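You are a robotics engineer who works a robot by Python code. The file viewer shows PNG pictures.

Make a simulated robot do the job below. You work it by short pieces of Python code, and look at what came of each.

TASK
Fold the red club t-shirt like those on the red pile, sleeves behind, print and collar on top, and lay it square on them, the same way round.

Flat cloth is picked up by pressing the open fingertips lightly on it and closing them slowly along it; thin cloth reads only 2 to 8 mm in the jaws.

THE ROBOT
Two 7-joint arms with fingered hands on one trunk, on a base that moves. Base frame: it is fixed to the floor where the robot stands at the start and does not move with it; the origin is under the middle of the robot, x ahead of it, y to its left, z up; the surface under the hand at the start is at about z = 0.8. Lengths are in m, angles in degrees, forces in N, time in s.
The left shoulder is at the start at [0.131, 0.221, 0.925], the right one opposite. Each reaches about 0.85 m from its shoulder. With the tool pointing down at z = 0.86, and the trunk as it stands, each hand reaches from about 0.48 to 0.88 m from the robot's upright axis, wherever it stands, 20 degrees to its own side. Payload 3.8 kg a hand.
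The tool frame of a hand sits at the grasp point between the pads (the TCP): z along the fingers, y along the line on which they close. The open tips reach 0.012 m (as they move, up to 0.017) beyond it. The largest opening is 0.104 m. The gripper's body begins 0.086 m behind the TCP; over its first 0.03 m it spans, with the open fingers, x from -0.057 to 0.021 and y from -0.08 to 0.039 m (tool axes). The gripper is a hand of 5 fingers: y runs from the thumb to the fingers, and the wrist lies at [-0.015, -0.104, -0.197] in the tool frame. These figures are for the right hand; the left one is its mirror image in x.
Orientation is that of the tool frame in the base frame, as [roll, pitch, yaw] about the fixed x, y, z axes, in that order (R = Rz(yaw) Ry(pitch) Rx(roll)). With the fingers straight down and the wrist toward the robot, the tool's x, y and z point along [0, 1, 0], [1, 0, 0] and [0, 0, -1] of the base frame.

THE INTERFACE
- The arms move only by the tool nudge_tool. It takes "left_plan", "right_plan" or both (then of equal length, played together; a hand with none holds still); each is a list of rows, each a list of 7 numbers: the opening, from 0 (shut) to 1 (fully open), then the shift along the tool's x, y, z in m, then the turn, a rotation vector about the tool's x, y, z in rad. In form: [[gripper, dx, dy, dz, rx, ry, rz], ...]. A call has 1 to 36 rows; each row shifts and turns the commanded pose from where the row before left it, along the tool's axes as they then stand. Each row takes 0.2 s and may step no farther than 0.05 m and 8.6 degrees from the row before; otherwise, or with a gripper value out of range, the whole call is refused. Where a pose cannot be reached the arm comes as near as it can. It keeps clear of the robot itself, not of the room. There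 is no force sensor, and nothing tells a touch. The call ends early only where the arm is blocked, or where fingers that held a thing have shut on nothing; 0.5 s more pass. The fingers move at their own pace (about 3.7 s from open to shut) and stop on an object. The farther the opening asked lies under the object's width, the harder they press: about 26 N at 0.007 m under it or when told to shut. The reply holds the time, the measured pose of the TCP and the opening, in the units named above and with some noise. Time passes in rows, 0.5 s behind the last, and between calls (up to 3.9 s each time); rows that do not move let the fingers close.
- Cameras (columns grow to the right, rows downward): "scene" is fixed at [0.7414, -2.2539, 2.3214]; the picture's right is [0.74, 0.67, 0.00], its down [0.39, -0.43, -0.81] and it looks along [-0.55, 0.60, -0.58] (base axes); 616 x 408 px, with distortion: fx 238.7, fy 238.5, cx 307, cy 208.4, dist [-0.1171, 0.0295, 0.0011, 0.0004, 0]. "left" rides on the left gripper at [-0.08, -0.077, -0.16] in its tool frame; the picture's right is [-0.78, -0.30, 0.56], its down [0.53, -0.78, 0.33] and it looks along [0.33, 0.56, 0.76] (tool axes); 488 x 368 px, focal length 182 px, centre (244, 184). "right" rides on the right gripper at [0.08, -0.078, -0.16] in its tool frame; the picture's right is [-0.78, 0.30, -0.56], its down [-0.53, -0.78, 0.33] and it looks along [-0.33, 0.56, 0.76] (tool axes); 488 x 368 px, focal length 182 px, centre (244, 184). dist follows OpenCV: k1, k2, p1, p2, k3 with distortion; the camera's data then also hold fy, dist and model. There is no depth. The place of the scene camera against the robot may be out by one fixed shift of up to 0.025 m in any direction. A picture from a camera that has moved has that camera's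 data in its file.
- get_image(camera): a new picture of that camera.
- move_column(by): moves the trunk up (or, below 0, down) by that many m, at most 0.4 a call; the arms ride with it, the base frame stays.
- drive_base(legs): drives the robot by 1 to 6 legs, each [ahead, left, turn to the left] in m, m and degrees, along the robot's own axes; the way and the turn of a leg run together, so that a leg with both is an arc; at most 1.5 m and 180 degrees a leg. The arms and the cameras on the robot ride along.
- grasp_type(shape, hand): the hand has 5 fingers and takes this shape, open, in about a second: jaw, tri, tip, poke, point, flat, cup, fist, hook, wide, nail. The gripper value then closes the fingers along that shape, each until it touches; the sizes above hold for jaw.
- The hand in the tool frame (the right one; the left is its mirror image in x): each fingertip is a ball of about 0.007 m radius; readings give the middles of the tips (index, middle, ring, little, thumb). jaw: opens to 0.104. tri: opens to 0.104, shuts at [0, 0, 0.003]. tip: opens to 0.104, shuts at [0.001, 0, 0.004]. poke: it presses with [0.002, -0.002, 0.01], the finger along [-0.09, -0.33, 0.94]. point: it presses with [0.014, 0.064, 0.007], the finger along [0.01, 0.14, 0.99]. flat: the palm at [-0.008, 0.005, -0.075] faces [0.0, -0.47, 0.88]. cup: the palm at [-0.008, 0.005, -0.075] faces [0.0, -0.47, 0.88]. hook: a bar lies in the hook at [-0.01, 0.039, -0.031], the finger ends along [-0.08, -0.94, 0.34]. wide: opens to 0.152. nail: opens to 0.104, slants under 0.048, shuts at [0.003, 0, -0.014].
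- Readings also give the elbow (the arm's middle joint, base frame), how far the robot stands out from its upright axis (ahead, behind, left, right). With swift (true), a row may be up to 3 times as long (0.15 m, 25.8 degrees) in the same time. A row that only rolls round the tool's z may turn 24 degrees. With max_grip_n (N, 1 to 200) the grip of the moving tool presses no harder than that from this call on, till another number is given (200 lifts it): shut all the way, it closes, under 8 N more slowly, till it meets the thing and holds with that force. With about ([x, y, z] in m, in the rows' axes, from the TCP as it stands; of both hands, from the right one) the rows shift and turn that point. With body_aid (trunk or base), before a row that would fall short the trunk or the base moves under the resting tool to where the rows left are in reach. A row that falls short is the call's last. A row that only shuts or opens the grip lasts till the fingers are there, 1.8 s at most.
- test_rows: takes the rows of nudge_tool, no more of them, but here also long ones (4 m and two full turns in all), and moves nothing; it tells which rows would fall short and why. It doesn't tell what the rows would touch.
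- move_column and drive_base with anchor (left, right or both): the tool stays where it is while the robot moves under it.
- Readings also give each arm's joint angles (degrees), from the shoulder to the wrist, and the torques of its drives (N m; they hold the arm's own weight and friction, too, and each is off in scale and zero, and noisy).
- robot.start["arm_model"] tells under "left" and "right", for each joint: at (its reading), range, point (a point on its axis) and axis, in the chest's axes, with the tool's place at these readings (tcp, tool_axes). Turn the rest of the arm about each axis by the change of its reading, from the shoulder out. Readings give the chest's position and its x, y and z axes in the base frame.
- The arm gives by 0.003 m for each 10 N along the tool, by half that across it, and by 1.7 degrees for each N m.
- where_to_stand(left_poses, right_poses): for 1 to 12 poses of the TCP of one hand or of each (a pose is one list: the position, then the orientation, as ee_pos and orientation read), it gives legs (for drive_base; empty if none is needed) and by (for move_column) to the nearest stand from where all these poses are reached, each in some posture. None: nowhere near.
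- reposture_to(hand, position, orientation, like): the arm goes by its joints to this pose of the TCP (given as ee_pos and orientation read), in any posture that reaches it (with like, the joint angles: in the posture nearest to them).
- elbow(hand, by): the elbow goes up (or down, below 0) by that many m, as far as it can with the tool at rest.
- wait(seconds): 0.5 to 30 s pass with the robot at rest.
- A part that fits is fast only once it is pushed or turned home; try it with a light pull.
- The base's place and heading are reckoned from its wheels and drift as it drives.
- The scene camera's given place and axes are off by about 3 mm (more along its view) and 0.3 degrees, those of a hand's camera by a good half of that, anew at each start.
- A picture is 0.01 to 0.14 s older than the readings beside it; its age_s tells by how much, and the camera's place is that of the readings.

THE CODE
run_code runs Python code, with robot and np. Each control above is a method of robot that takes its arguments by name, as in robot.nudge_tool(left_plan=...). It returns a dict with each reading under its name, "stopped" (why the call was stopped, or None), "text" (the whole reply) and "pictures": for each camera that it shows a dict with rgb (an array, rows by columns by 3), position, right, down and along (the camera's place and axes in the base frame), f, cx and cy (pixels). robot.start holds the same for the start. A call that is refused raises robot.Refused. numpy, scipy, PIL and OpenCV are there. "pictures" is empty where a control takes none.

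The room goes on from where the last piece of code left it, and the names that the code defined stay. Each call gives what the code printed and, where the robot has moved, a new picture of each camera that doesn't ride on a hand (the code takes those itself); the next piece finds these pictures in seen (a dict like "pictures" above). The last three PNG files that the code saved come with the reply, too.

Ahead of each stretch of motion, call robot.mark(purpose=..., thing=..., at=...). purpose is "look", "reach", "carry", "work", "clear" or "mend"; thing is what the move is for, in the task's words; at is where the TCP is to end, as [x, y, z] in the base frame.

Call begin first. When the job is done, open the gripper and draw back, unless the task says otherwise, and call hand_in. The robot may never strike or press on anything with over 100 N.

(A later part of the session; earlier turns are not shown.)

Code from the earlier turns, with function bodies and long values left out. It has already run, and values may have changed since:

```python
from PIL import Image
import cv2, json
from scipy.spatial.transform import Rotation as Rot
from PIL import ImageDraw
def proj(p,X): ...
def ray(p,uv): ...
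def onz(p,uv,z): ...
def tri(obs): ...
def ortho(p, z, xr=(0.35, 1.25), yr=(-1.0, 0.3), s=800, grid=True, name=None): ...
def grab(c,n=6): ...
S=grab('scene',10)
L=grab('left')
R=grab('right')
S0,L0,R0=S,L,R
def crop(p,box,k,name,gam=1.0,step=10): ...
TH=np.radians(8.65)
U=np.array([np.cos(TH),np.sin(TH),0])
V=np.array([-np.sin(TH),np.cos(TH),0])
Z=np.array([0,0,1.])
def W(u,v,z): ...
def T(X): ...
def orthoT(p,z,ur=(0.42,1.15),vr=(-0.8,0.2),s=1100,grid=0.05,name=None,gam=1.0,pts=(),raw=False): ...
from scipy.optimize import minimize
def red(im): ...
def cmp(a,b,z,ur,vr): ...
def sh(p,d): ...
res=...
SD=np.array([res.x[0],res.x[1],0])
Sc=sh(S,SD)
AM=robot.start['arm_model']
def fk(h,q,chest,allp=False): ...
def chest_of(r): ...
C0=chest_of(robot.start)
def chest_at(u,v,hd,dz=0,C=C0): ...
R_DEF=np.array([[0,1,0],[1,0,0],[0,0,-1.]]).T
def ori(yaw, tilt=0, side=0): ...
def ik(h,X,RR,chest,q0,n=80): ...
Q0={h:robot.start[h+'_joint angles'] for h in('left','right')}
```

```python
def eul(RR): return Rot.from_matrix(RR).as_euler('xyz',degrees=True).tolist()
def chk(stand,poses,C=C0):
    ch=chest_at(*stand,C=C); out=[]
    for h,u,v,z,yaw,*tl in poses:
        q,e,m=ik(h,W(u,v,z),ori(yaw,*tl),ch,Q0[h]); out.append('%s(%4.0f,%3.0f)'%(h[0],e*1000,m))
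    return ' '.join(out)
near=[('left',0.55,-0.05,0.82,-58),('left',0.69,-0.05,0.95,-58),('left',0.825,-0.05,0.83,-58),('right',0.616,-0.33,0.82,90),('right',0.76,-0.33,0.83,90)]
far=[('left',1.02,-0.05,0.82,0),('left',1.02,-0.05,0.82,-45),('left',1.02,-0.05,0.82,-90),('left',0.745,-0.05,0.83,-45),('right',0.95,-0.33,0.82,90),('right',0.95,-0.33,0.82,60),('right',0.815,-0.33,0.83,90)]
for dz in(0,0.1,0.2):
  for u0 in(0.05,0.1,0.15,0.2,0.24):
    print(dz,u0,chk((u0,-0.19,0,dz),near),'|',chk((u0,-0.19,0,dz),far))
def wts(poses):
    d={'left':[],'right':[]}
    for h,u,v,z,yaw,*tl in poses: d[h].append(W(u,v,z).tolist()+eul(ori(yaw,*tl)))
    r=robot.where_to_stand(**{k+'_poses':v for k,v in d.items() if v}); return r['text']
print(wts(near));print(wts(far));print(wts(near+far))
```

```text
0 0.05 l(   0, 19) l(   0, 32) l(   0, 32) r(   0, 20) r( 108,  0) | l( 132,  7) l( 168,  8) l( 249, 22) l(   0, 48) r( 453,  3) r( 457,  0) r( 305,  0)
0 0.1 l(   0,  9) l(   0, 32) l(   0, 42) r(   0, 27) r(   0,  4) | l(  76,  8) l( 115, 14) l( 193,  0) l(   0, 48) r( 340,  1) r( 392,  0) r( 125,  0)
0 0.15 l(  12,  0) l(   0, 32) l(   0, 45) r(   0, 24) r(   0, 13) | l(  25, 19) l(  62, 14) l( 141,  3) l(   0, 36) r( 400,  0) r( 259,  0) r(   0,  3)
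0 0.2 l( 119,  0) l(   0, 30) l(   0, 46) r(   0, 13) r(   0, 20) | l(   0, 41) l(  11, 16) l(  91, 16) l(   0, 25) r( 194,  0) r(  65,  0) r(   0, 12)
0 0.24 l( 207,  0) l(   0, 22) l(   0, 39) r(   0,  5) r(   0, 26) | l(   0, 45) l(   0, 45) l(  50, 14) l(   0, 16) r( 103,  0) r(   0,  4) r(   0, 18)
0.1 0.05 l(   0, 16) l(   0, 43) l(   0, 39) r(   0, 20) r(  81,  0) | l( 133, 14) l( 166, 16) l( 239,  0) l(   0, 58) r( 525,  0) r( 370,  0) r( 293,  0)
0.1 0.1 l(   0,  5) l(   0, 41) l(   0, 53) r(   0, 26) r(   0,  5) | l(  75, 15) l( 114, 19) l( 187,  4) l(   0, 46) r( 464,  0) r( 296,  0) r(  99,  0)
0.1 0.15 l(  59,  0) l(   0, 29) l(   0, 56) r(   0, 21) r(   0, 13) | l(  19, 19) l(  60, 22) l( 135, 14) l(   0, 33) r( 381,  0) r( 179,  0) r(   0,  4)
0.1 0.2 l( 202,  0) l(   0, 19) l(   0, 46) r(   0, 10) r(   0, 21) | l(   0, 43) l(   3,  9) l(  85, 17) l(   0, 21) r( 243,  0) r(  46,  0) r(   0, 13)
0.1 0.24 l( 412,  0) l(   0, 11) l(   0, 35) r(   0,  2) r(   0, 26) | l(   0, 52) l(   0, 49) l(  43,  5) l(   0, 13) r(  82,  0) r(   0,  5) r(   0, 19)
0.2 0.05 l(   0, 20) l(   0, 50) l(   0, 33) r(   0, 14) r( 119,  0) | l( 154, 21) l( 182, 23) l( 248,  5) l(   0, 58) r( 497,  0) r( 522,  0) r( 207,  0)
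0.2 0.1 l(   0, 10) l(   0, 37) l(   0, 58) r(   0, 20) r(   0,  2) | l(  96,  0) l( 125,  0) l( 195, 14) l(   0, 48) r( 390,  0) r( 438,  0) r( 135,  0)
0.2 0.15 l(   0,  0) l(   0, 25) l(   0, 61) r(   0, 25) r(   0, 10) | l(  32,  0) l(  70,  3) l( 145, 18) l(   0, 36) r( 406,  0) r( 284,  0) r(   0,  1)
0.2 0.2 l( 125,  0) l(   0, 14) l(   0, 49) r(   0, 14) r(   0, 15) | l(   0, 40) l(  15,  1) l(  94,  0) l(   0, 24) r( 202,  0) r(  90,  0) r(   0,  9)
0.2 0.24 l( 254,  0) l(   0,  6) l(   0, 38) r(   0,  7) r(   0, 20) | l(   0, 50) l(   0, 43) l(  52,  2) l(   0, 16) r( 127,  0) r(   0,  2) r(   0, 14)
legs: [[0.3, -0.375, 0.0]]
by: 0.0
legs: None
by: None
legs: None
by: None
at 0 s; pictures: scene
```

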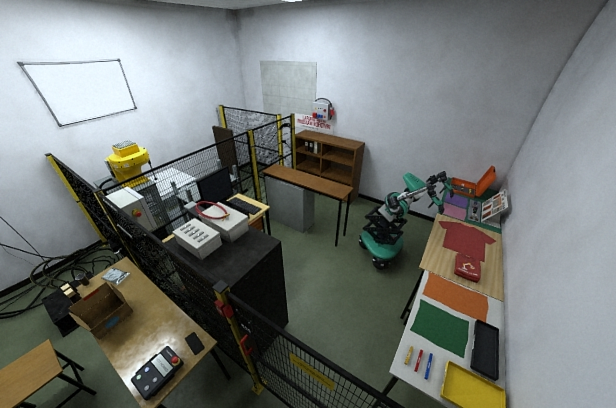

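```python
from scipy.optimize import least_squares
def ik2(h,X,RR,chest,q0,marg=4,wreg=2e-5):
    rg=np.array(AM[h]['range']);lo=rg[:,0]+marg;hi=rg[:,1]-marg;q0=np.clip(q0,lo+.01,hi-.01)
    def f(q):
        x,r=fk(h,q,chest); return np.r_[x-X,0.25*Rot.from_matrix(r@RR.T).as_rotvec(),wreg*(q-q0)]
    def J(q):
        x,r,pts,axs=fk(h,q,chest,True); return np.vstack([np.vstack([np.cross(axs,x-pts).T,0.25*axs.T])*np.pi/180,wreg*np.eye(7)])
    s=least_squares(f,q0,J,bounds=(lo,hi),max_nfev=40)
    return s.x,np.linalg.norm(s.fun[:6])
I0=(np.array(C0[0]),C0[1])
def oriB(yaw,tilt=0,side=0): return ori(yaw-np.degrees(TH),tilt,side)
for h,y in(('right',-0.15),('right',-0.3),('right',0.0),('left',0.15)):
  for yaw in(-90,-60,-30,0,30,60,90):
    s='';q=np.array(Q0[h],float)
    for x in np.arange(0.3,0.92,0.04):
        q1,e=ik2(h,np.array([x,y,0.82]),oriB(yaw),C0,q)
        if e>0.003:
            q2,e2=ik2(h,np.array([x,y,0.82]),oriB(yaw),C0,Q0[h])
            if e2<e:q1,e=q2,e2
        q=q1
        s+=(' %2d'%(x*100+.5) if e<0.003 else '  .')
        if abs(x-0.62)<.01: qq=q.round()
    print(h,y,'%4d'%yaw,s,qq)
```

```text
right -0.15  -90   .  .  .  .  .  .  .  .  .  .  .  .  .  .  .  . [ -43.  143.   79.   98.   85. -111.  143.]
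right -0.15  -60   .  .  . 42 46 50 54  .  .  .  .  .  .  .  .  . [ -51.  143.   89.  102.   69. -111.  117.]
right -0.15  -30   .  .  .  . 46 50 54 58 62 66  .  .  .  .  .  . [-26. 143.  61. 107.  81. -80.  97.]
right -0.15    0   .  .  .  .  . 50 54 58 62 66 70  .  .  .  .  . [ -9. 143.  40. 111.  91. -49.  67.]
right -0.15   30   .  .  .  .  . 50 54 58 62 66 70 74  .  .  .  . [ -4. 143.  30. 107. 123. -32.  13.]
right -0.15   60   .  .  . 42 46 50 54 58 62 66 70  .  .  .  .  . [-11. 143.  31.  96. 158. -41. -46.]
right -0.15   90   .  . 38 42 46 50 54 58 62 66  .  .  .  .  .  . [-26. 142.  47.  80. 158. -65. -73.]
right -0.3  -90   .  .  . 42 46 50 54 58 62 66  .  .  .  .  .  . [ -26.  143.   51.   89.   92. -102.  128.]
right -0.3  -60   .  .  .  . 46 50 54 58 62 66 70  .  .  .  .  . [ -8. 143.  33. 103.  92. -78. 107.]
right -0.3  -30   .  .  .  .  . 50 54 58 62 66 70 74 78  .  .  . [  4. 143.  18. 110.  94. -52.  81.]
right -0.3    0   .  .  .  .  . 50 54 58 62 66 70 74 78  .  .  . [-62. 108. 103. 110.  73. -75.  39.]
right -0.3   30   .  .  . 42 46 50 54 58 62 66 70 74 78  .  .  . [-52. 107.  90. 101.  97. -64.  -2.]
right -0.3   60   .  . 38 42 46 50 54 58 62 66 70 74  .  .  .  . [-21. 118.  47.  87. 137. -62. -50.]
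right -0.3   90  30 34 38 42 46 50 54 58 62 66  .  .  .  .  .  . [-30. 129.  50.  69. 151. -82. -84.]
right 0.0  -90   .  .  .  .  .  .  .  .  .  .  .  .  .  .  .  . [ -50.  143.   90.  107.   86. -106.  154.]
right 0.0  -60   .  .  .  .  .  .  .  .  .  .  .  .  .  .  .  . [ -51.  143.   90.  111.   73. -100.  127.]
right 0.0  -30   .  .  .  .  .  .  .  .  .  .  .  .  .  .  .  . [-51. 143.  90. 112.  66. -90. 102.]
right 0.0    0   .  .  .  .  .  .  .  .  .  .  .  .  .  .  .  . [-52. 143.  90. 110.  66. -77.  76.]
right 0.0   30   .  .  . 42 46 50 54 58  .  .  .  .  .  .  .  . [-52. 143.  90. 104.  77. -64.  42.]
right 0.0   60   .  .  . 42 46 50 54 58  .  .  .  .  .  .  .  . [-53. 143.  90.  95. 100. -57.  -1.]
right 0.0   90   . 34 38 42 46 50 54  .  .  .  .  .  .  .  .  . [-54. 143.  90.  88. 121. -62. -42.]
left 0.15  -90   .  . 38 42 46 50 54 58 62 66 70  .  .  .  .  . [ 143.   44. -115.   80.  143.  -70.  -65.]
left 0.15  -60   .  .  . 42 46 50 54 58 62 66 70 74 78  .  .  . [ 148.   52. -116.   96.  124.  -54.  -26.]
left 0.15  -30   .  .  .  .  . 50 54 58 62 66 70 74 78 82  .  . [ 153.   53. -119.  107.   97.  -51.   23.]
left 0.15    0   .  .  .  .  . 50 54 58 62 66 70 74 78 82  .  . [ 155.   48. -119.  111.   80.  -64.   66.]
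left 0.15   30   .  .  .  . 46 50 54 58 62 66 70 74 78 82  .  . [ 154.   37. -119.  107.   80.  -81.   96.]
left 0.15   60   .  .  . 42 46 50 54 58 62 66 70 74 78  .  .  . [ 152.   26. -120.   96.   89.  -95.  120.]
left 0.15   90   .  .  . 42 46 50 54 58 62 66 70 74  .  .  .  . [ 151.   16. -124.   80.  104. -105.  139.]
at 0 s; pictures: none, as the robot has not moved
```

```python
rng=np.random.default_rng(0)
rg=np.array(AM['right']['range'])
XL,RL=fk('left',Q0['left'],C0)
for i in range(14):
    q,e=ik2('right',np.array([0.62,-0.15,0.82]),oriB(60),C0,rng.uniform(rg[:,0],rg[:,1]))
    if e<0.002: print(q.round(),fk('right',q,C0,True)[2][3].round(2))
print(fk('right',Q0['left'],C0,True)[2].round(3),fk('right',Q0['left'],C0)[0])
```

```text
[ 166.   41. -143.   96.  -31.   43.  140.] [ 0.3  -0.4   1.09]
[-34. 128.  66.  96. -57.  54. 155.] [ 0.31 -0.44  1.02]
[  85.   37.  -31.   96. -102.   94.  162.] [ 0.35 -0.39  0.82]
[ 83.  33. -26.  96.  74. -97. -19.] [ 0.36 -0.37  0.81]
[-10. 143.  31.  96. -22.  41. 134.] [ 0.29 -0.38  1.11]
[133.  54. -98.  96. -67.  61. 159.] [ 0.32 -0.44  0.98]
[-33. 128.  64.  96. -56.  54. 154.] [ 0.31 -0.43  1.02]
[[ 0.131 -0.152  0.925]
 [ 0.131 -0.221  0.925]
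 [ 0.161 -0.3    0.95 ]
 [ 0.244 -0.47   1.032]
 [ 0.288 -0.408  1.109]
 [ 0.352 -0.237  1.237]
 [ 0.385 -0.237  1.193]] [ 0.45644287 -0.22186497  1.04013864]
at 0 s; pictures: none, as the robot has not moved
```

```python
QL=np.array([150,50,-115,105,90,-60,40.])
def chk(stand,poses,C=C0,show=False):
    ch=chest_at(*stand,C=C); out=[]
    for h,u,v,z,yaw,*tl in poses:
        q,e=ik2(h,W(u,v,z),ori(yaw,*tl),ch,QL); out.append('%s%3.0f'%(h[0],e*1000))
        if show: print(h,u,v,z,yaw,tl,q.round(),round(e*1000),T(fk(h,q,ch,True)[2][3]).round(2))
    return ' '.join(out)
near=[('left',0.535,-0.018,0.87,-14),('left',0.535,-0.018,0.82,-14),('left',0.69,-0.02,0.95,0),('left',0.83,-0.02,0.83,10,-10),('left',0.86,-0.02,0.85,10,-10),('right',0.625,-0.363,0.82,40),('right',0.75,-0.35,0.83,-20,-20),('right',0.79,-0.35,0.85,-20,-20)]
far=[('left',1.04,-0.018,0.87,14),('left',1.04,-0.018,0.82,14),('left',0.74,-0.02,0.83,-10,25),('left',0.70,-0.02,0.85,-10,25),('right',0.945,-0.363,0.82,-40),('right',0.82,-0.35,0.83,20,25),('right',0.78,-0.35,0.85,20,25)]
for u0 in(0.02,0.04,0.06,0.08):
  for v0 in(-0.16,-0.2,-0.24): print(u0,v0,chk((u0,v0,0),near))
for u0 in(0.2,0.22,0.24):
  for v0 in(-0.16,-0.2,-0.24): print(u0,v0,chk((u0,v0,0),far))
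half=[('left',0.705,-0.36,0.82,70),('right',0.865,-0.36,0.82,90),('left',0.705,-0.14,1.03,70),('right',0.865,-0.14,1.03,90),('left',0.705,0.07,0.84,70),('right',0.865,0.07,0.84,90),('left',0.705,-0.13,0.83,70),('right',0.865,-0.13,0.83,90),('left',0.705,-0.13,1.15,70),('right',0.865,-0.13,1.15,90)]
for hd in(20,35,50):
 for u0 in(0.12,0.17,0.22):
  for v0 in(-0.3,-0.4,-0.5,-0.6): print(hd,u0,v0,chk((u0,v0,hd),half))
```

```text
0.02 -0.16 l  0 l  0 l  0 l  1 l 26 r  0 r  0 r  0
0.02 -0.2 l  0 l  0 l  0 l  0 l 24 r  0 r  0 r  2
0.02 -0.24 l  0 l  0 l  0 l  0 l 23 r  0 r  0 r  6
0.04 -0.16 l  0 l  0 l  0 l  0 l 12 r  0 r  0 r  0
0.04 -0.2 l  0 l  0 l  0 l  0 l  9 r  0 r  0 r  0
0.04 -0.24 l  0 l  0 l  0 l  0 l  8 r  0 r  0 r  0
0.06 -0.16 l  0 l  3 l  0 l  0 l  0 r  0 r  0 r  0
0.06 -0.2 l  0 l  5 l  0 l  0 l  0 r  0 r  0 r  0
0.06 -0.24 l  0 l  3 l  0 l  0 l  0 r  0 r  0 r  0
0.08 -0.16 l  0 l 17 l  0 l  0 l  0 r  0 r  0 r  0
0.08 -0.2 l  2 l 19 l  0 l  0 l  0 r  0 r  0 r  0
0.08 -0.24 l  0 l 17 l  0 l  0 l  0 r  0 r  0 r  0
0.2 -0.16 l  3 l  0 l 23 l 49 r  0 r  0 r  0
0.2 -0.2 l  0 l  0 l 25 l 51 r  0 r  0 r  0
0.2 -0.24 l  0 l  0 l 21 l 47 r  0 r  0 r  0
0.22 -0.16 l  0 l  0 l 39 l 63 r  0 r  0 r  0
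0.22 -0.2 l  0 l  0 l 41 l 65 r  0 r  0 r  0
0.22 -0.24 l  0 l  0 l 37 l 61 r  0 r  0 r  0
0.24 -0.16 l  0 l  0 l 54 l 77 r  0 r  0 r 10
0.24 -0.2 l  0 l  0 l 56 l 79 r  0 r  0 r 13
0.24 -0.24 l  0 l  0 l 51 l 74 r  0 r  0 r 11
20 0.12 -0.3 l 76 r  0 l  0 r 39 l  0 r 69 l  0 r  0 l 43 r 88
20 0.12 -0.4 l 12 r  0 l  0 r 67 l  0 r119 l  0 r 26 l 21 r115
20 0.12 -0.5 l  0 r  0 l  0 r104 l  0 r178 l  0 r 68 l 18 r150
20 0.12 -0.6 l  0 r 14 l  0 r149 l  0 r246 l  0 r118 l 26 r192
20 0.17 -0.3 l 60 r  0 l  7 r  8 l  0 r 40 l  0 r  0 l 62 r 60
20 0.17 -0.4 l  0 r  0 l  0 r 38 l  0 r 92 l  0 r  0 l 33 r 89
20 0.17 -0.5 l  0 r  0 l  0 r 77 l  0 r153 l  0 r 39 l 11 r125
20 0.17 -0.6 l  0 r  0 l  0 r124 l  0 r224 l  0 r 91 l  0 r168
20 0.22 -0.3 l 47 r  0 l 27 r  0 l  0 r 12 l  0 r  0 l 87 r 33
20 0.22 -0.4 l  0 r  0 l 15 r 11 l  0 r 67 l  0 r  0 l 71 r 64
20 0.22 -0.5 l  0 r  0 l  1 r 52 l  0 r132 l  0 r 11 l 50 r101
20 0.22 -0.6 l  0 r  0 l  0 r100 l  0 r205 l  0 r 66 l 18 r147
35 0.12 -0.3 l151 r  0 l 53 r  4 l  0 r 23 l 20 r  0 l 88 r 57
35 0.12 -0.4 l 89 r  0 l 22 r 28 l  0 r 69 l  0 r  0 l 64 r 79
35 0.12 -0.5 l 34 r  0 l  8 r 62 l  0 r124 l  0 r 22 l 57 r111
35 0.12 -0.6 l  0 r  0 l 14 r104 l 21 r186 l  0 r 68 l 64 r150
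35 0.17 -0.3 l132 r  0 l 24 r  0 l  0 r  0 l  0 r  0 l 62 r 28
35 0.17 -0.4 l 68 r  0 l  0 r  0 l  0 r 42 l  0 r  0 l 34 r 53
35 0.17 -0.5 l  8 r  0 l  0 r 35 l  0 r 99 l  0 r  0 l 27 r 86
35 0.17 -0.6 l  0 r  0 l  0 r 79 l  0 r162 l  0 r 41 l 35 r126
35 0.22 -0.3 l115 r  0 l  9 r  0 l  0 r  0 l  0 r  0 l 65 r  1
35 0.22 -0.4 l 49 r  0 l  0 r  0 l  0 r 17 l  0 r  0 l 38 r 27
35 0.22 -0.5 l  0 r  0 l  0 r  9 l  0 r 75 l  0 r  0 l  1 r 63
35 0.22 -0.6 l  0 r  0 l  0 r 55 l  0 r140 l  0 r 15 l  7 r105
50 0.12 -0.3 l221 r  0 l116 r  0 l 32 r  0 l 97 r  0 l142 r 36
50 0.12 -0.4 l163 r  0 l 85 r  0 l 25 r 27 l 57 r  0 l116 r 53
50 0.12 -0.5 l111 r  0 l 67 r 28 l 38 r 78 l 31 r  0 l104 r 79
50 0.12 -0.6 l 67 r  0 l 64 r 66 l 69 r135 l 24 r 26 l106 r114
50 0.17 -0.3 l197 r  0 l 84 r  0 l  0 r  0 l 68 r  0 l113 r  8
50 0.17 -0.4 l138 r  0 l 52 r  0 l  0 r  0 l 24 r  0 l 85 r 26
50 0.17 -0.5 l 83 r  0 l 32 r  0 l  3 r 52 l  0 r  0 l 73 r 54
50 0.17 -0.6 l 36 r  0 l 30 r 40 l 36 r111 l  0 r  0 l 76 r 91
50 0.22 -0.3 l173 r  0 l 54 r  0 l  0 r  0 l 40 r  0 l 85 r  0
50 0.22 -0.4 l114 r  0 l 19 r  0 l  0 r  0 l  0 r  0 l 55 r  0
50 0.22 -0.5 l 57 r  0 l  0 r  0 l  0 r 28 l  0 r  0 l 42 r 30
50 0.22 -0.6 l  6 r  0 l  0 r 16 l  4 r 89 l  0 r  0 l 46 r 68
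at 0 s; pictures: none, as the robot has not moved
```

```python
from scipy.spatial.transform import Slerp
HS=('left','right')
cmd={}; LOG=[]; TIPS=[]
def meas(r,h): return np.array(r[h+'_ee_pos']),Rot.from_euler('xyz',r[h+'_orientation'],degrees=True).as_matrix()
def ang(RR):
    M=R_DEF.T@Rot.from_euler('z',-TH).as_matrix()@RR
    a=Rot.from_matrix(M).as_euler('ZXY',degrees=True); return np.array([-a[0],-a[1],a[2]])
def sync(r,hs=HS):
    for h in hs:
        X,RR=meas(r,h); cmd[h]=(X,RR,cmd[h][2] if h in cmd else 1.0)
def rep(r,tips=False):
    global last; last=r; LOG.append(r)
    b=r['robot x, y, heading']
    print('t',r['t'],'stopped',r['stopped'],'base',T([b[0],b[1],0])[:2].round(3),round(b[2]-np.degrees(TH),1),'chest',T(r['chest position']).round(3),r['trunk travel left (down, up)'])
    for h in HS:
        X,RR=meas(r,h)
        print(' ',h,T(X).round(4),ang(RR).round(1),'err',(T(X-cmd[h][0])*1000).round(1) if h in cmd else '','w',r[h+'_gripper_width'],'q',np.round(r[h+'_joint angles']).tolist(),'tq',r[h+'_joint torques'])
        TIPS.append((h,r[h+'_gripper_width'],r[h+'_fingertips']))
        if tips: print('     tips',r[h+'_fingertips'])
def K(u,v,z,yaw,tilt=0,side=0,g=None): return (W(u,v,z),ori(yaw,tilt,side),g)
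def seg(a,b,n,ease=False):
    gb=a[2] if b[2] is None else b[2]
    sl=Slerp([0,1],Rot.from_matrix([a[1],b[1]])); out=[]
    for i in range(1,n+1):
        s=i/n
        if ease: s=0.5*s+0.5*(3*s*s-2*s**3)
        out.append((a[0]+(b[0]-a[0])*s,sl(s).as_matrix(),a[2]+(gb-a[2])*s))
    return out
def path(h,*keys):
    a=cmd[h];out=[]
    for k in keys:
        out+=seg(a,k[0],k[1],len(k)>2); a=out[-1]
    return out
def rows(h,pth):
    X,RR,g=cmd[h];out=[]
    for X2,R2,g2 in pth:
        g=g if g2 is None else g2
        out.append([float(np.clip(g,0,1))]+(RR.T@(X2-X)).tolist()+Rot.from_matrix(RR.T@R2).as_rotvec().tolist()); X,RR=X2,R2
    return out
def test(**p):
    r=robot.test_rows(**{h+'_plan':rows(h,p[h]) for h in p}); 
    for h in p:
        a=np.array(rows(h,p[h])); print(h,len(a),'max step',np.linalg.norm(a[:,1:4],axis=1).max().round(3),np.degrees(np.linalg.norm(a[:,4:],axis=1).max()).round(1))
    print(r['text'])
def go(tips=False,kw={},**p):
    r=robot.nudge_tool(**{h+'_plan':rows(h,p[h]) for h in p},**kw)
    for h in p: cmd[h]=p[h][-1]
    rep(r,tips)
    if r['stopped']: print(r['text'])
    return r
def leg(u,v,hd,r=None):
    b=(r or last)['robot x, y, heading']; a=np.radians(b[2]); d=W(u,v,0)[:2]-np.array(b[:2])
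    dt=np.degrees(TH)+hd-b[2]
    return [float(d[0]*np.cos(a)+d[1]*np.sin(a)),float(-d[0]*np.sin(a)+d[1]*np.cos(a)),float(dt)]
last=robot.start
print(ang(ori(20,10,5)))
lg=leg(0.045,-0.19,0);print(lg)
robot.mark(purpose='reach',thing='near sleeve and hem corner of the red club t-shirt',at=W(0.535,-0.018,0.82).tolist())
r=robot.drive_base(legs=[lg]); sync(r); rep(r); print(r['stands out'])
L=grab('left',3);R=grab('right',3)
orthoT(R,0.81,name='a.png');orthoT(L,0.81,name='b.png')
```

```text
[20. 10.  5.]
[0.07362674861019256, -0.18262904866283622, 8.450000000000001]
t 2.0 stopped None base [ 0.06  -0.185] 0.2 chest [ 0.155 -0.188  0.942] [-0.041, 0.415]
  left [0.5158 0.0342 1.0397] [ 0.4 -0.1 -0.2] err [0. 0. 0.] w 0.1038 q [156.0, 64.0, -74.0, 115.0, 100.0, -107.0, 54.0] tq [9.7, -5.35, 5.68, -3.31, -0.64, 0.27, 0.0]
  right [ 0.5373 -0.4463  1.114 ] [0.5 0.3 0.2] err [0. 0. 0.] w 0.1038 q [26.0, 129.0, 47.0, 96.0, 121.0, -89.0, 33.0] tq [6.83, 6.63, 5.35, -5.38, -0.33, 0.7, 0.05]
[0.56, 0.37, 0.54, 0.51]
at 2 s; pictures: scene, a.png, b.png
```

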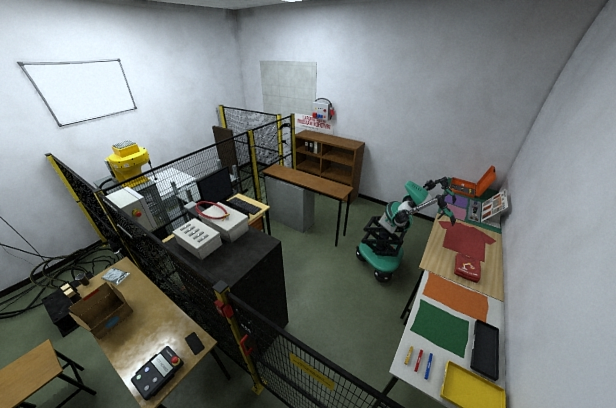

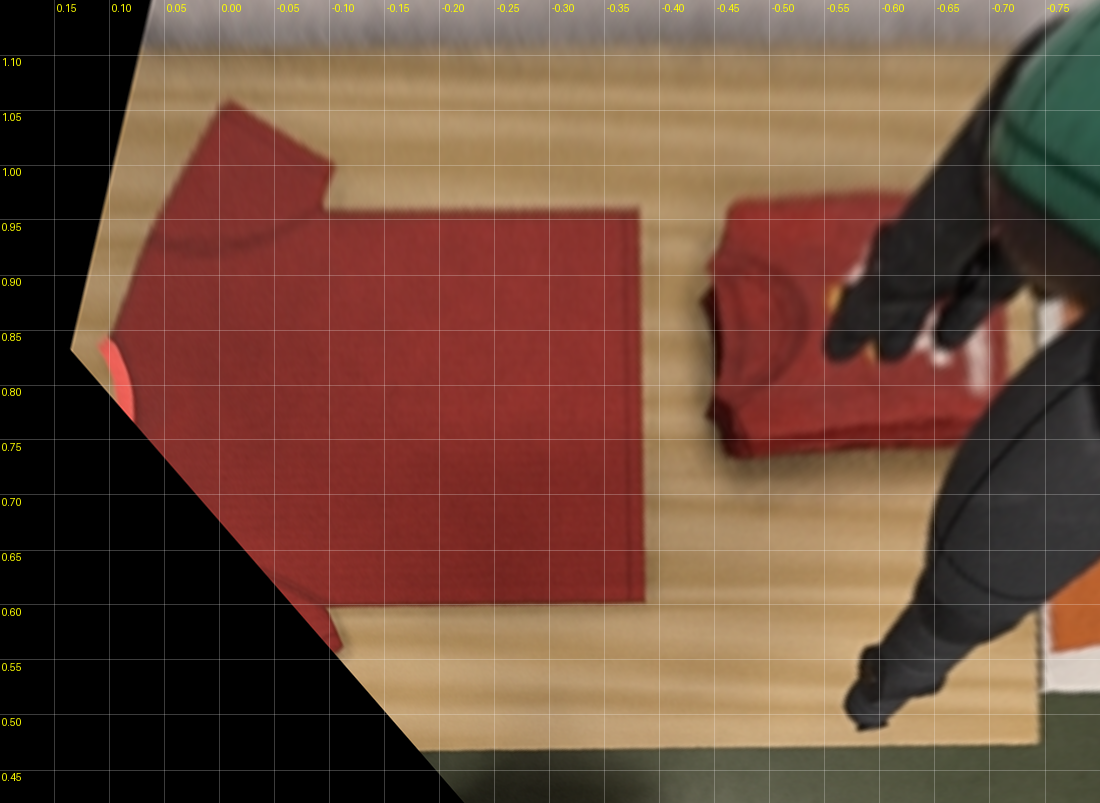

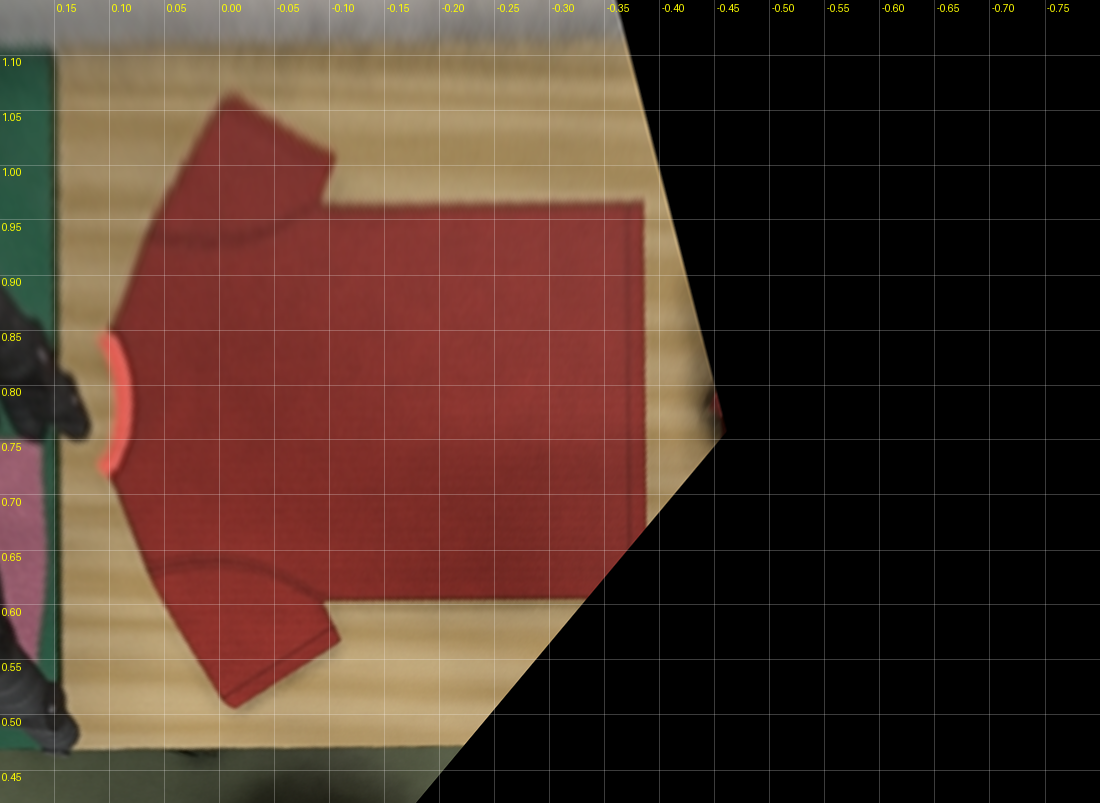

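```python
L1,R1=L,R
ch=chest_of(last)
q,e=ik2('right',W(0.62,-0.367,0.96),ori(40),ch,QL);print(q.round(),e)
robot.mark(purpose='reach',thing='near hem corner of the red club t-shirt',at=W(0.622,-0.367,0.82).tolist())
try:
    r=robot.reposture_to(hand='right',position=W(0.62,-0.367,0.96).tolist(),orientation=eul(ori(40)),like=q.tolist())
    cmd['right']=K(0.62,-0.367,0.96,40,g=1.0); rep(r)
    R=grab('right',3); orthoT(R,0.81,name='a.png'); Image.fromarray(R['rgb']).resize((976,736),Image.LANCZOS).save('b.png')
except robot.Refused as ex: print(ex)
```

```text
[ 157.   60. -101.  104.  113.  -73.    7.] 6.656244069091157e-06
t 6.4 stopped None base [ 0.06  -0.186] 0.2 chest [ 0.155 -0.187  0.942] [-0.041, 0.415]
  left [0.5154 0.035  1.04  ] [ 0.4 -0.  -0.2] err [-0.4  0.8  0.3] w 0.1038 q [156.0, 64.0, -74.0, 115.0, 100.0, -107.0, 54.0] tq [8.41, -4.47, 5.47, -2.74, -0.68, 0.49, -0.04]
  right [ 0.6199 -0.3669  0.9598] [40.2 -0.2  0.1] err [-0.1  0.1 -0.2] w 0.1038 q [153.0, 61.0, -95.0, 104.0, 111.0, -75.0, 7.0] tq [11.21, -3.5, 7.44, -3.33, -0.1, 0.92, 0.02]
at 6 s; pictures: scene, a.png, b.png
```

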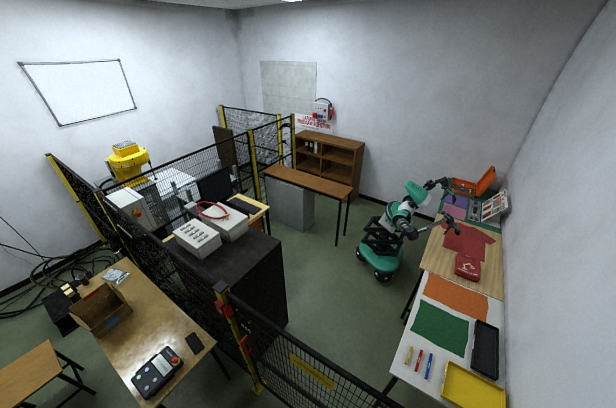

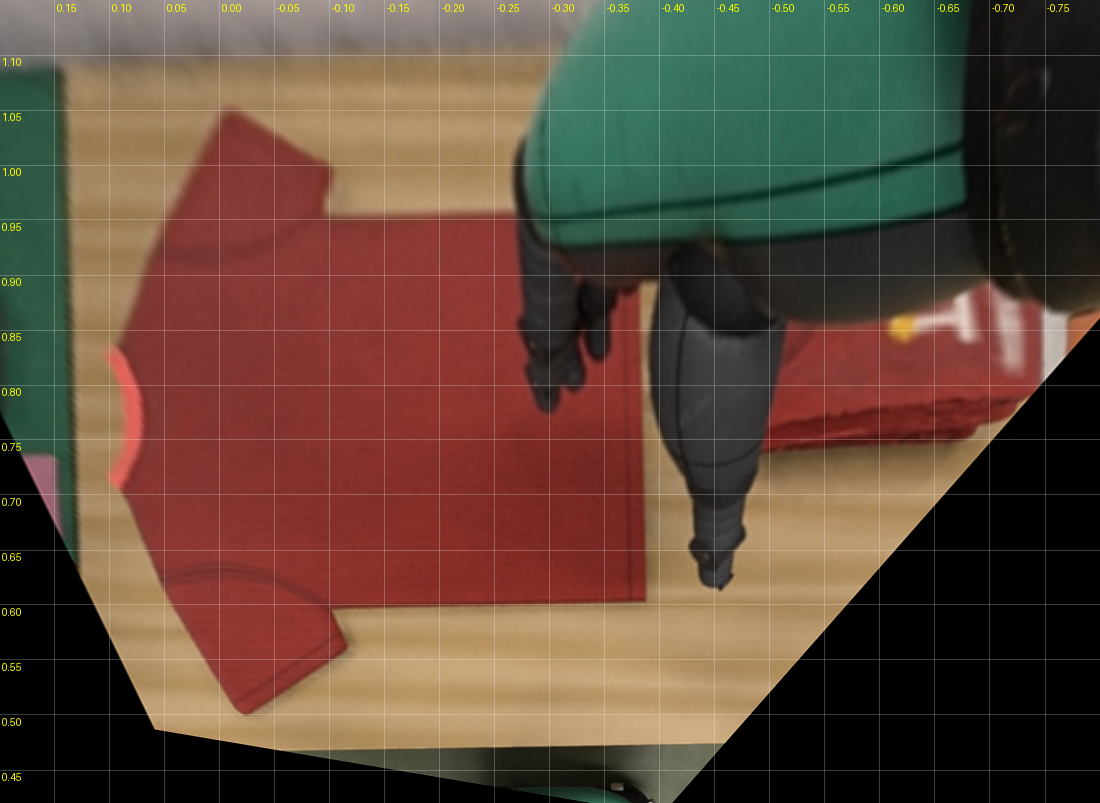

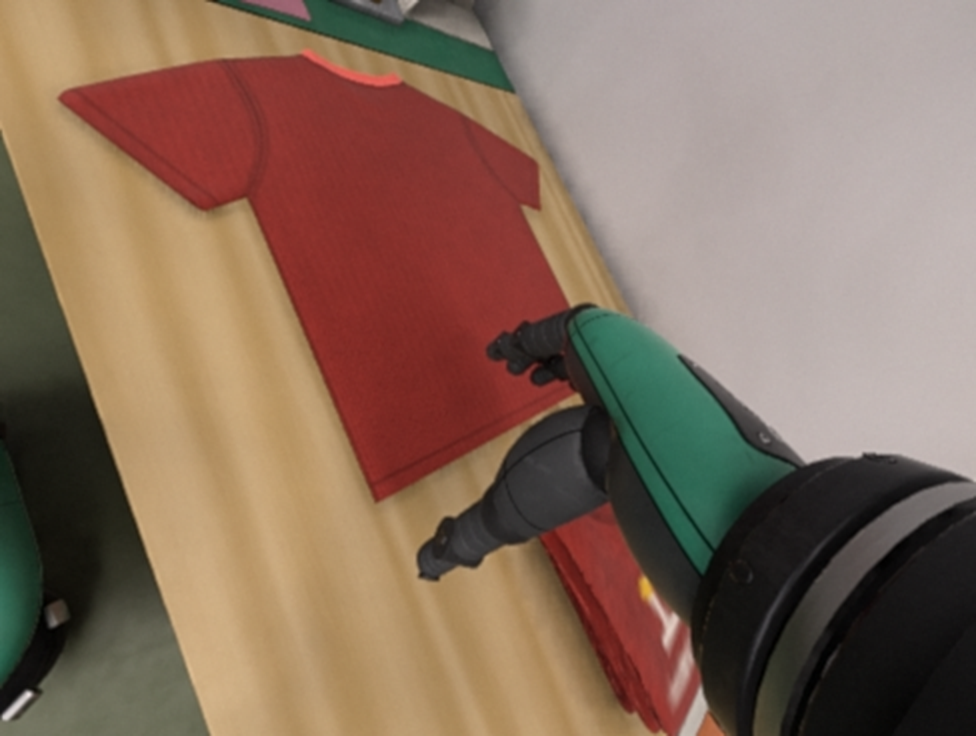

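```python
R2=R
pl=path('left',(K(0.544,-0.021,0.845,-14,g=0.41),12,1)); pr=path('right',(K(0.631,-0.365,0.845,40,g=0.41),12,1))
t_=robot.test_rows(left_plan=rows('left',pl+seg(pl[-1],K(0.544,-0.021,0.815,-14),2)),right_plan=rows('right',pr+seg(pr[-1],K(0.631,-0.365,0.815,40),2)));print(t_['text']); print({k:v for k,v in t_.items() if k not in('text','pictures')})
```

```text
every row is in reach
left fingertips at the last pose, as now bent (base frame): [[0.598, 0.05, 0.813], [0.6, 0.067, 0.812], [0.603, 0.084, 0.816], [0.601, 0.099, 0.835], [0.482, 0.067, 0.813]]
right fingertips at the last pose, as now bent (base frame): [[0.713, -0.219, 0.812], [0.726, -0.229, 0.811], [0.739, -0.24, 0.815], [0.749, -0.252, 0.834], [0.64, -0.31, 0.813]]
{'stopped': None, 'every row is in reach': '', 'left fingertips at the last pose, as now bent (base frame)': [[0.598, 0.05, 0.813], [0.6, 0.067, 0.812], [0.603, 0.084, 0.816], [0.601, 0.099, 0.835], [0.482, 0.067, 0.813]], 'right fingertips at the last pose, as now bent (base frame)': [[0.713, -0.219, 0.812], [0.726, -0.229, 0.811], [0.739, -0.24, 0.815], [0.749, -0.252, 0.834], [0.64, -0.31, 0.813]]}
at 6 s; pictures: scene
```

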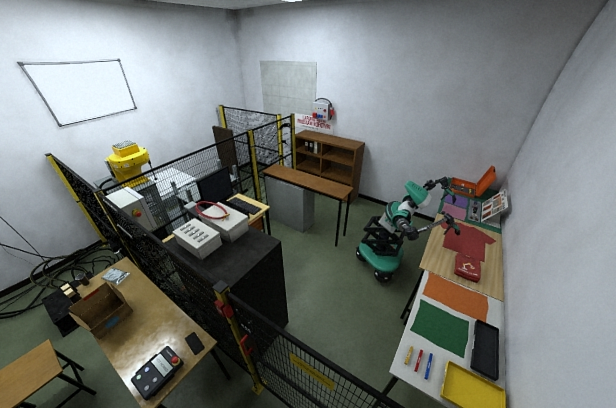

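```python
robot.mark(purpose='reach',thing='near sleeve and hem corner of the red club t-shirt',at=W(0.544,-0.021,0.822).tolist())
go(tips=True,left=pl,right=pr)
L=grab('left',3);R=grab('right',3)
def both(L,R,name,k=2,gam=0.8):
    a=np.hstack([L['rgb'],R['rgb']]); a=((a/255.)**gam*255).astype(np.uint8)
    Image.fromarray(a).resize((a.shape[1]*k,a.shape[0]*k),Image.LANCZOS).save(name)
both(L,R,'a.png')
orthoT(L,0.81,(0.45,0.8),(-0.25,0.15),2000,name='b.png');orthoT(R,0.81,(0.45,0.8),(-0.5,-0.1),2000,name='c.png')
```

```text
t 9.2 stopped None base [ 0.06  -0.185] 0.2 chest [ 0.155 -0.187  0.941] [-0.041, 0.415]
  left [ 0.5434 -0.0202  0.8449] [-14.2   0.2  -0.2] err [-0.6  0.8 -0.1] w 0.0408 q [136.0, 73.0, -85.0, 138.0, 83.0, -78.0, 53.0] tq [9.52, -2.24, 7.03, -1.85, -0.67, 0.45, 0.01]
     tips [[-0.0063, 0.0265, 0.003], [0.0113, 0.0266, 0.0029], [0.0272, 0.0294, 0.0002], [0.0423, 0.0307, -0.0124], [-0.0004, -0.0269, 0.0023]]
  right [ 0.6316 -0.3646  0.8448] [40.2 -0.2  0.2] err [ 0.6  0.4 -0.2] w 0.0426 q [143.0, 66.0, -101.0, 114.0, 101.0, -62.0, 8.0] tq [11.39, -3.34, 7.95, -2.66, -0.08, 0.85, 0.07]
     tips [[0.0071, 0.0273, 0.0042], [-0.0107, 0.0279, 0.0044], [-0.027, 0.0294, -0.0003], [-0.043, 0.0308, -0.012], [0.0003, -0.0284, 0.0022]]
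at 9 s; pictures: scene, a.png, b.png, c.png
```

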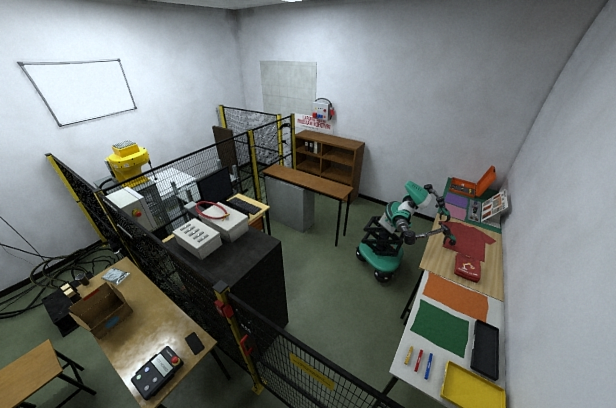

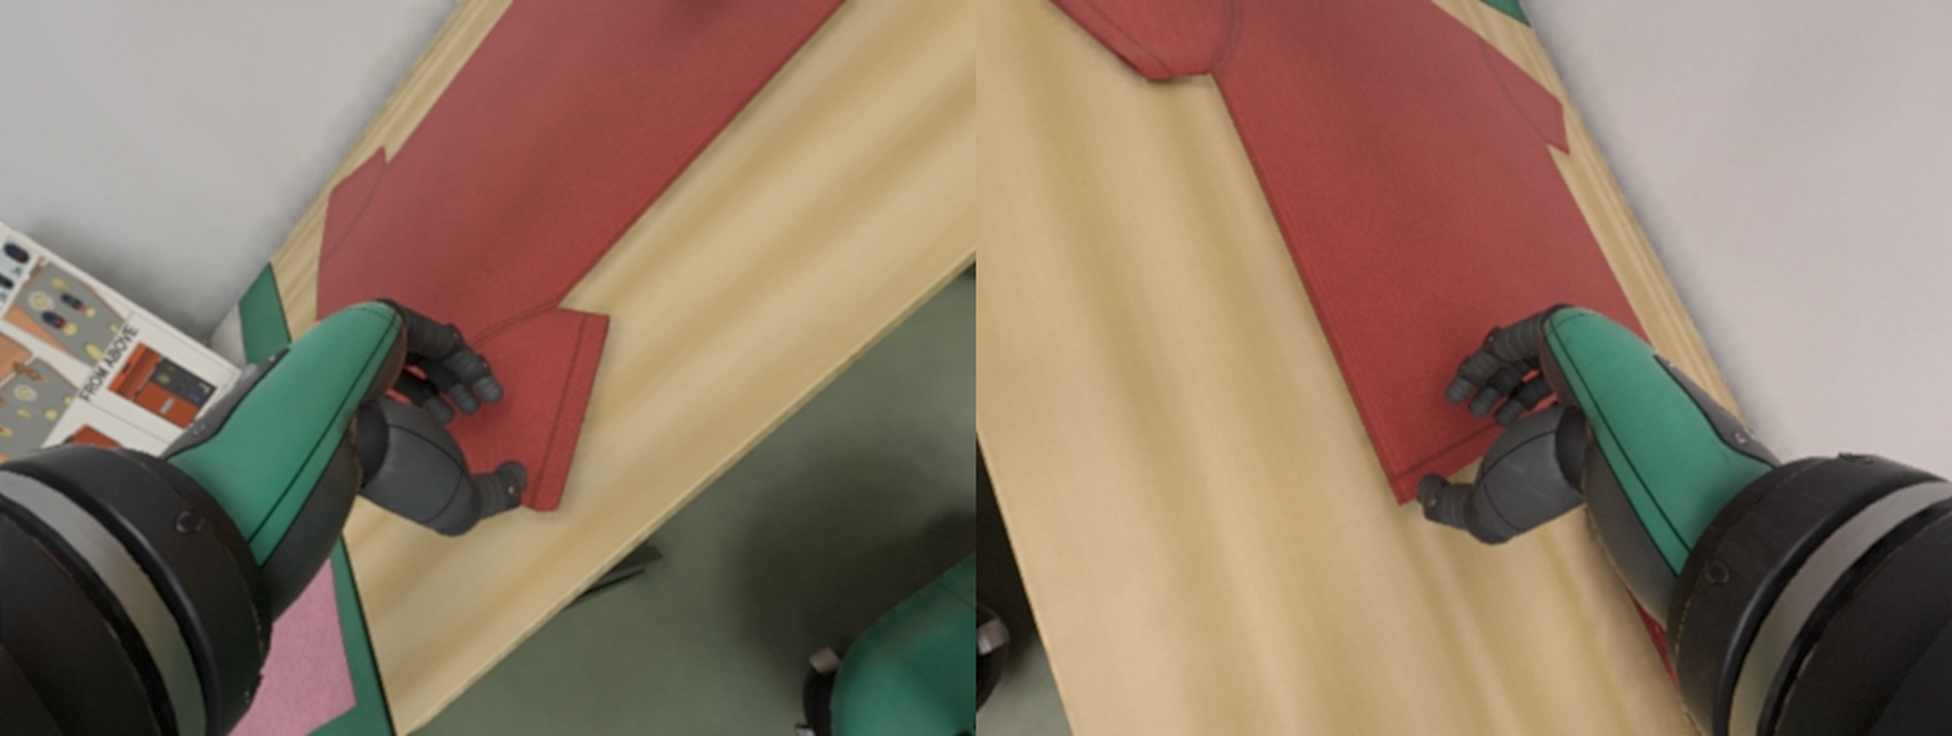

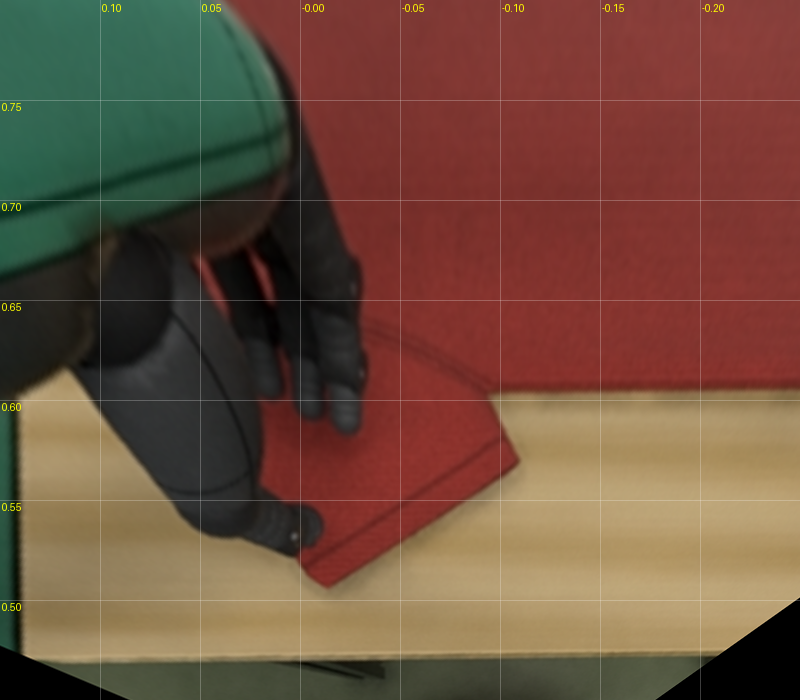

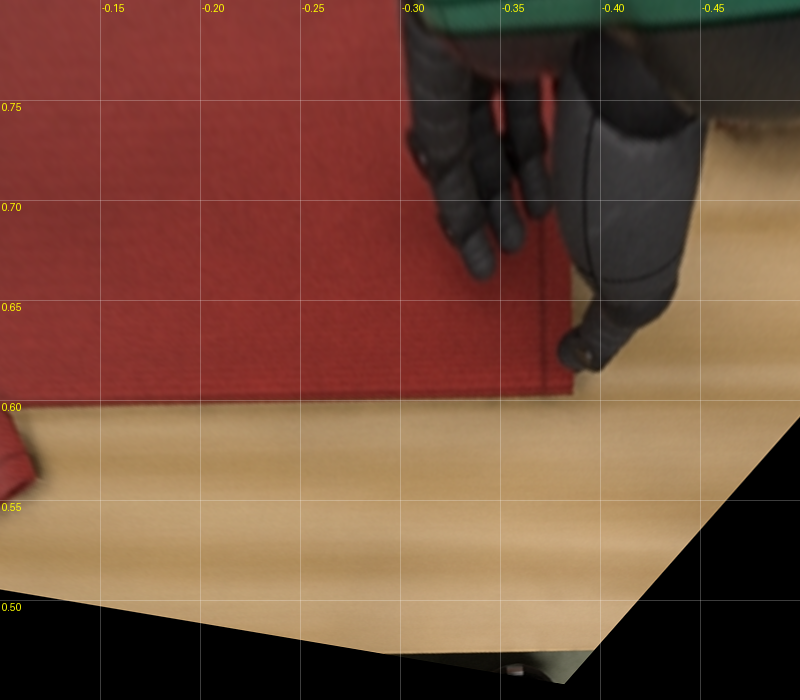

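```python
L3,R3=L,R
for z in np.arange(0.802,0.818,0.002):
    print(round(z,3),'L',round(cmp(L,L1,z,(0.52,0.66),(-0.2,-0.04)),5),round(cmp(L,L0,z,(0.52,0.66),(-0.2,-0.04)),5),'R',round(cmp(R,R2,z,(0.55,0.612),(-0.41,-0.25)),5),round(cmp(R,R1,z,(0.55,0.612),(-0.41,-0.25)),5),round(cmp(R,R0,z,(0.55,0.612),(-0.41,-0.25)),5))
def jac_force(r,h,r0):
    q=r[h+'_joint angles'];x,_,pts,axs=fk(h,q,chest_of(r),True)
    J=np.cross(axs,x-pts); dt=np.array(r[h+'_joint torques'])-np.array(r0[h+'_joint torques'])
    return T(np.linalg.lstsq(J,dt,rcond=None)[0]).round(1)
r_air=last
```

```text
0.802 L 0.01668 0.00793 R 0.00143 0.00762 0.00541
0.804 L 0.01043 0.00412 R 0.00077 0.00556 0.00455
0.806 L 0.00796 0.00143 R 0.00062 0.00365 0.00283
0.808 L 0.002 0.0013 R 0.00091 0.00291 0.00436
0.81 L 0.0005 0.00353 R 0.00174 0.00261 0.00371
0.812 L 0.00064 0.00643 R 0.00296 0.00182 0.00331
0.814 L 0.00532 0.01291 R 0.00566 0.00272 0.00482
0.816 L 0.00717 0.01599 R 0.00723 0.0027 0.0049
at 9 s; pictures: none, as the robot has not moved
```

```python
go(tips=True,left=path('left',(K(0.544,-0.021,0.826,-14),2),(K(0.544,-0.021,0.8185,-14),2)),right=path('right',(K(0.631,-0.364,0.826,40),2),(K(0.631,-0.364,0.8185,40),2)))
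for h in HS: print(h,jac_force(last,h,r_air))
L=grab('left',3);R=grab('right',3)
def zoom(L,R,name,k=5,gam=0.7):
    a=np.hstack([L['rgb'][130:300,170:340],R['rgb'][130:300,148:318]]); a=((a/255.)**gam*255).astype(np.uint8)
    Image.fromarray(a).resize((a.shape[1]*k,a.shape[0]*k),Image.BICUBIC).save(name)
zoom(L,R,'a.png')
```

```text
t 10.6 stopped None base [ 0.06  -0.185] 0.2 chest [ 0.155 -0.187  0.941] [-0.041, 0.415]
  left [ 0.5437 -0.0205  0.8186] [-14.1   0.2  -0.1] err [-0.3  0.5  0.1] w 0.0429 q [132.0, 74.0, -87.0, 140.0, 78.0, -76.0, 54.0] tq [10.02, -3.15, 7.2, -1.88, -0.61, 0.38, -0.02]
     tips [[-0.0065, 0.0278, 0.0038], [0.0106, 0.027, 0.0027], [0.0272, 0.0294, 0.0002], [0.0423, 0.0307, -0.0124], [0.0, -0.0282, 0.0027]]
  right [ 0.6316 -0.3639  0.8182] [40.2 -0.2  0.2] err [ 0.6  0.1 -0.3] w 0.0432 q [140.0, 67.0, -102.0, 115.0, 98.0, -59.0, 9.0] tq [12.23, -2.97, 8.27, -2.24, -0.07, 0.79, 0.06]
     tips [[0.0061, 0.028, 0.0042], [-0.0116, 0.0279, 0.0024], [-0.027, 0.0294, -0.0003], [-0.043, 0.0308, -0.012], [0.0005, -0.0294, 0.0028]]
left [ 0.4 -1.7  0.6]
right [-2.3 -1.   2. ]
at 11 s; pictures: scene, a.png
```

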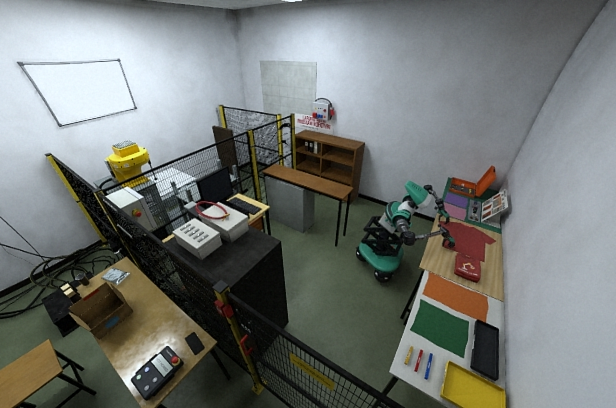

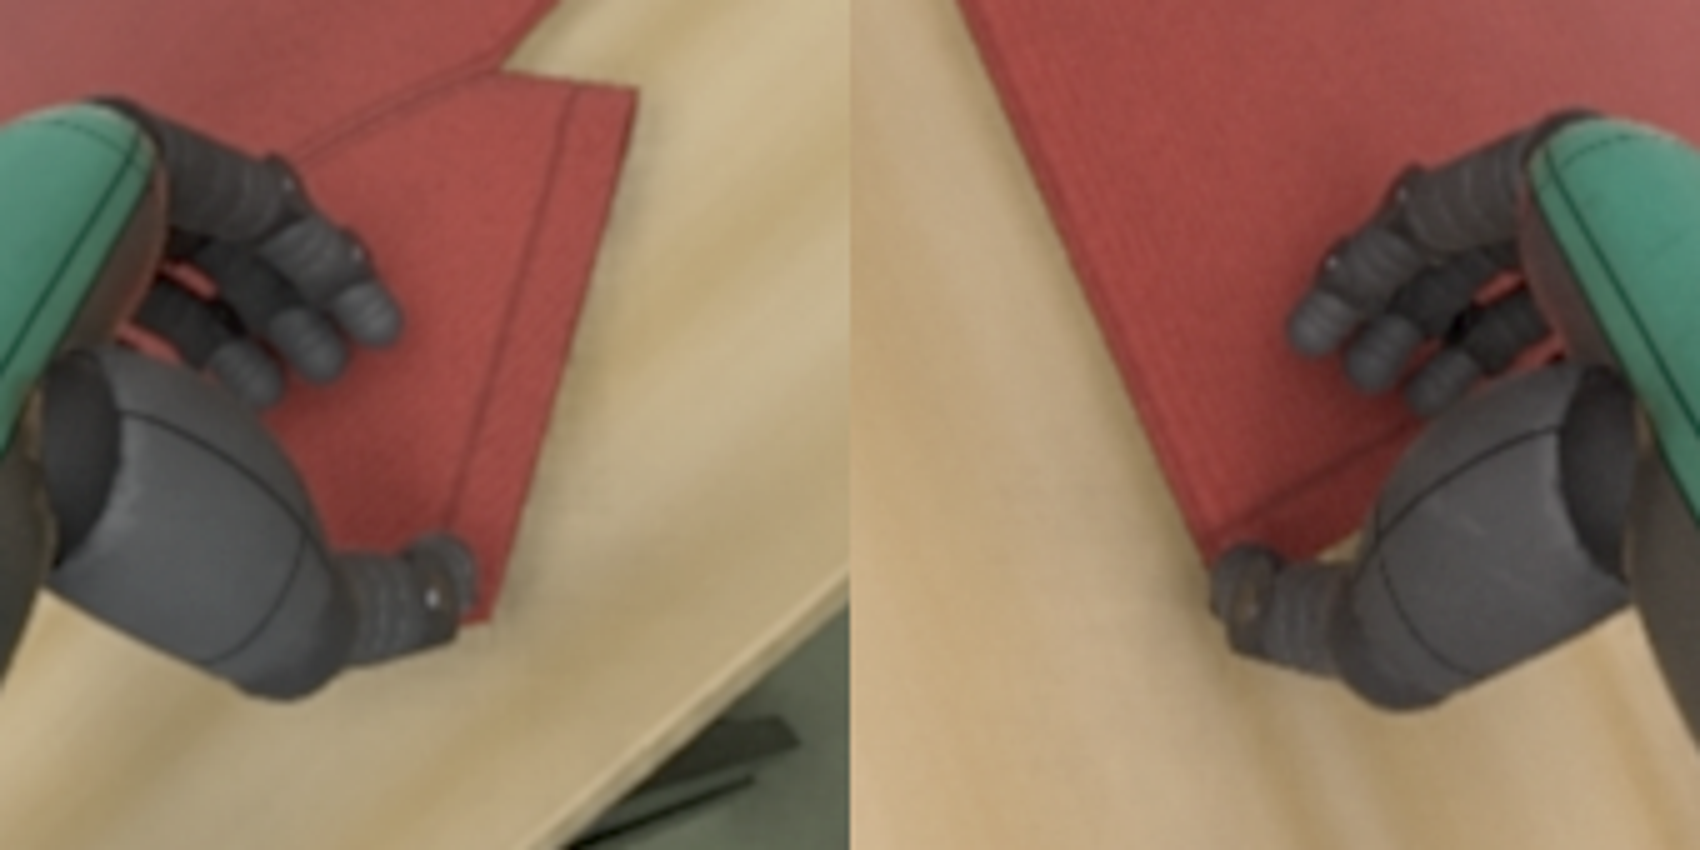

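```python
r_air=last
go(tips=True,left=path('left',(K(0.544,-0.021,0.8145,-14),2)),right=path('right',(K(0.631,-0.364,0.8145,40),2)))
for h in HS: print(h,jac_force(last,h,r_air))
L=grab('left',3);R=grab('right',3);zoom(L,R,'a.png')
```

```text
t 11.3 stopped None base [ 0.06  -0.185] 0.2 chest [ 0.155 -0.187  0.941] [-0.041, 0.415]
  left [ 0.5438 -0.0196  0.8157] [-14.1   0.3  -0.2] err [-0.2  1.4  1.2] w 0.0432 q [132.0, 74.0, -87.0, 140.0, 77.0, -76.0, 54.0] tq [8.46, -2.56, 6.37, -1.33, -0.52, 0.12, -0.05]
     tips [[-0.0065, 0.0278, 0.0038], [0.0106, 0.027, 0.0027], [0.0272, 0.0294, 0.0002], [0.0423, 0.0307, -0.0124], [0.0, -0.0282, 0.0027]]
  right [ 0.6315 -0.364   0.8161] [40.1  0.1  0.1] err [ 0.5 -0.   1.6] w 0.0432 q [140.0, 67.0, -102.0, 116.0, 97.0, -59.0, 9.0] tq [9.44, -1.99, 6.57, -1.65, -0.12, 0.22, 0.06]
     tips [[0.0061, 0.028, 0.0042], [-0.0109, 0.0276, 0.0042], [-0.027, 0.0294, -0.0003], [-0.043, 0.0308, -0.012], [0.0005, -0.0294, 0.0028]]
left [-1.   1.2 -2.9]
right [-1.5 -1.8 -4.6]
at 11 s; pictures: scene, a.png
```

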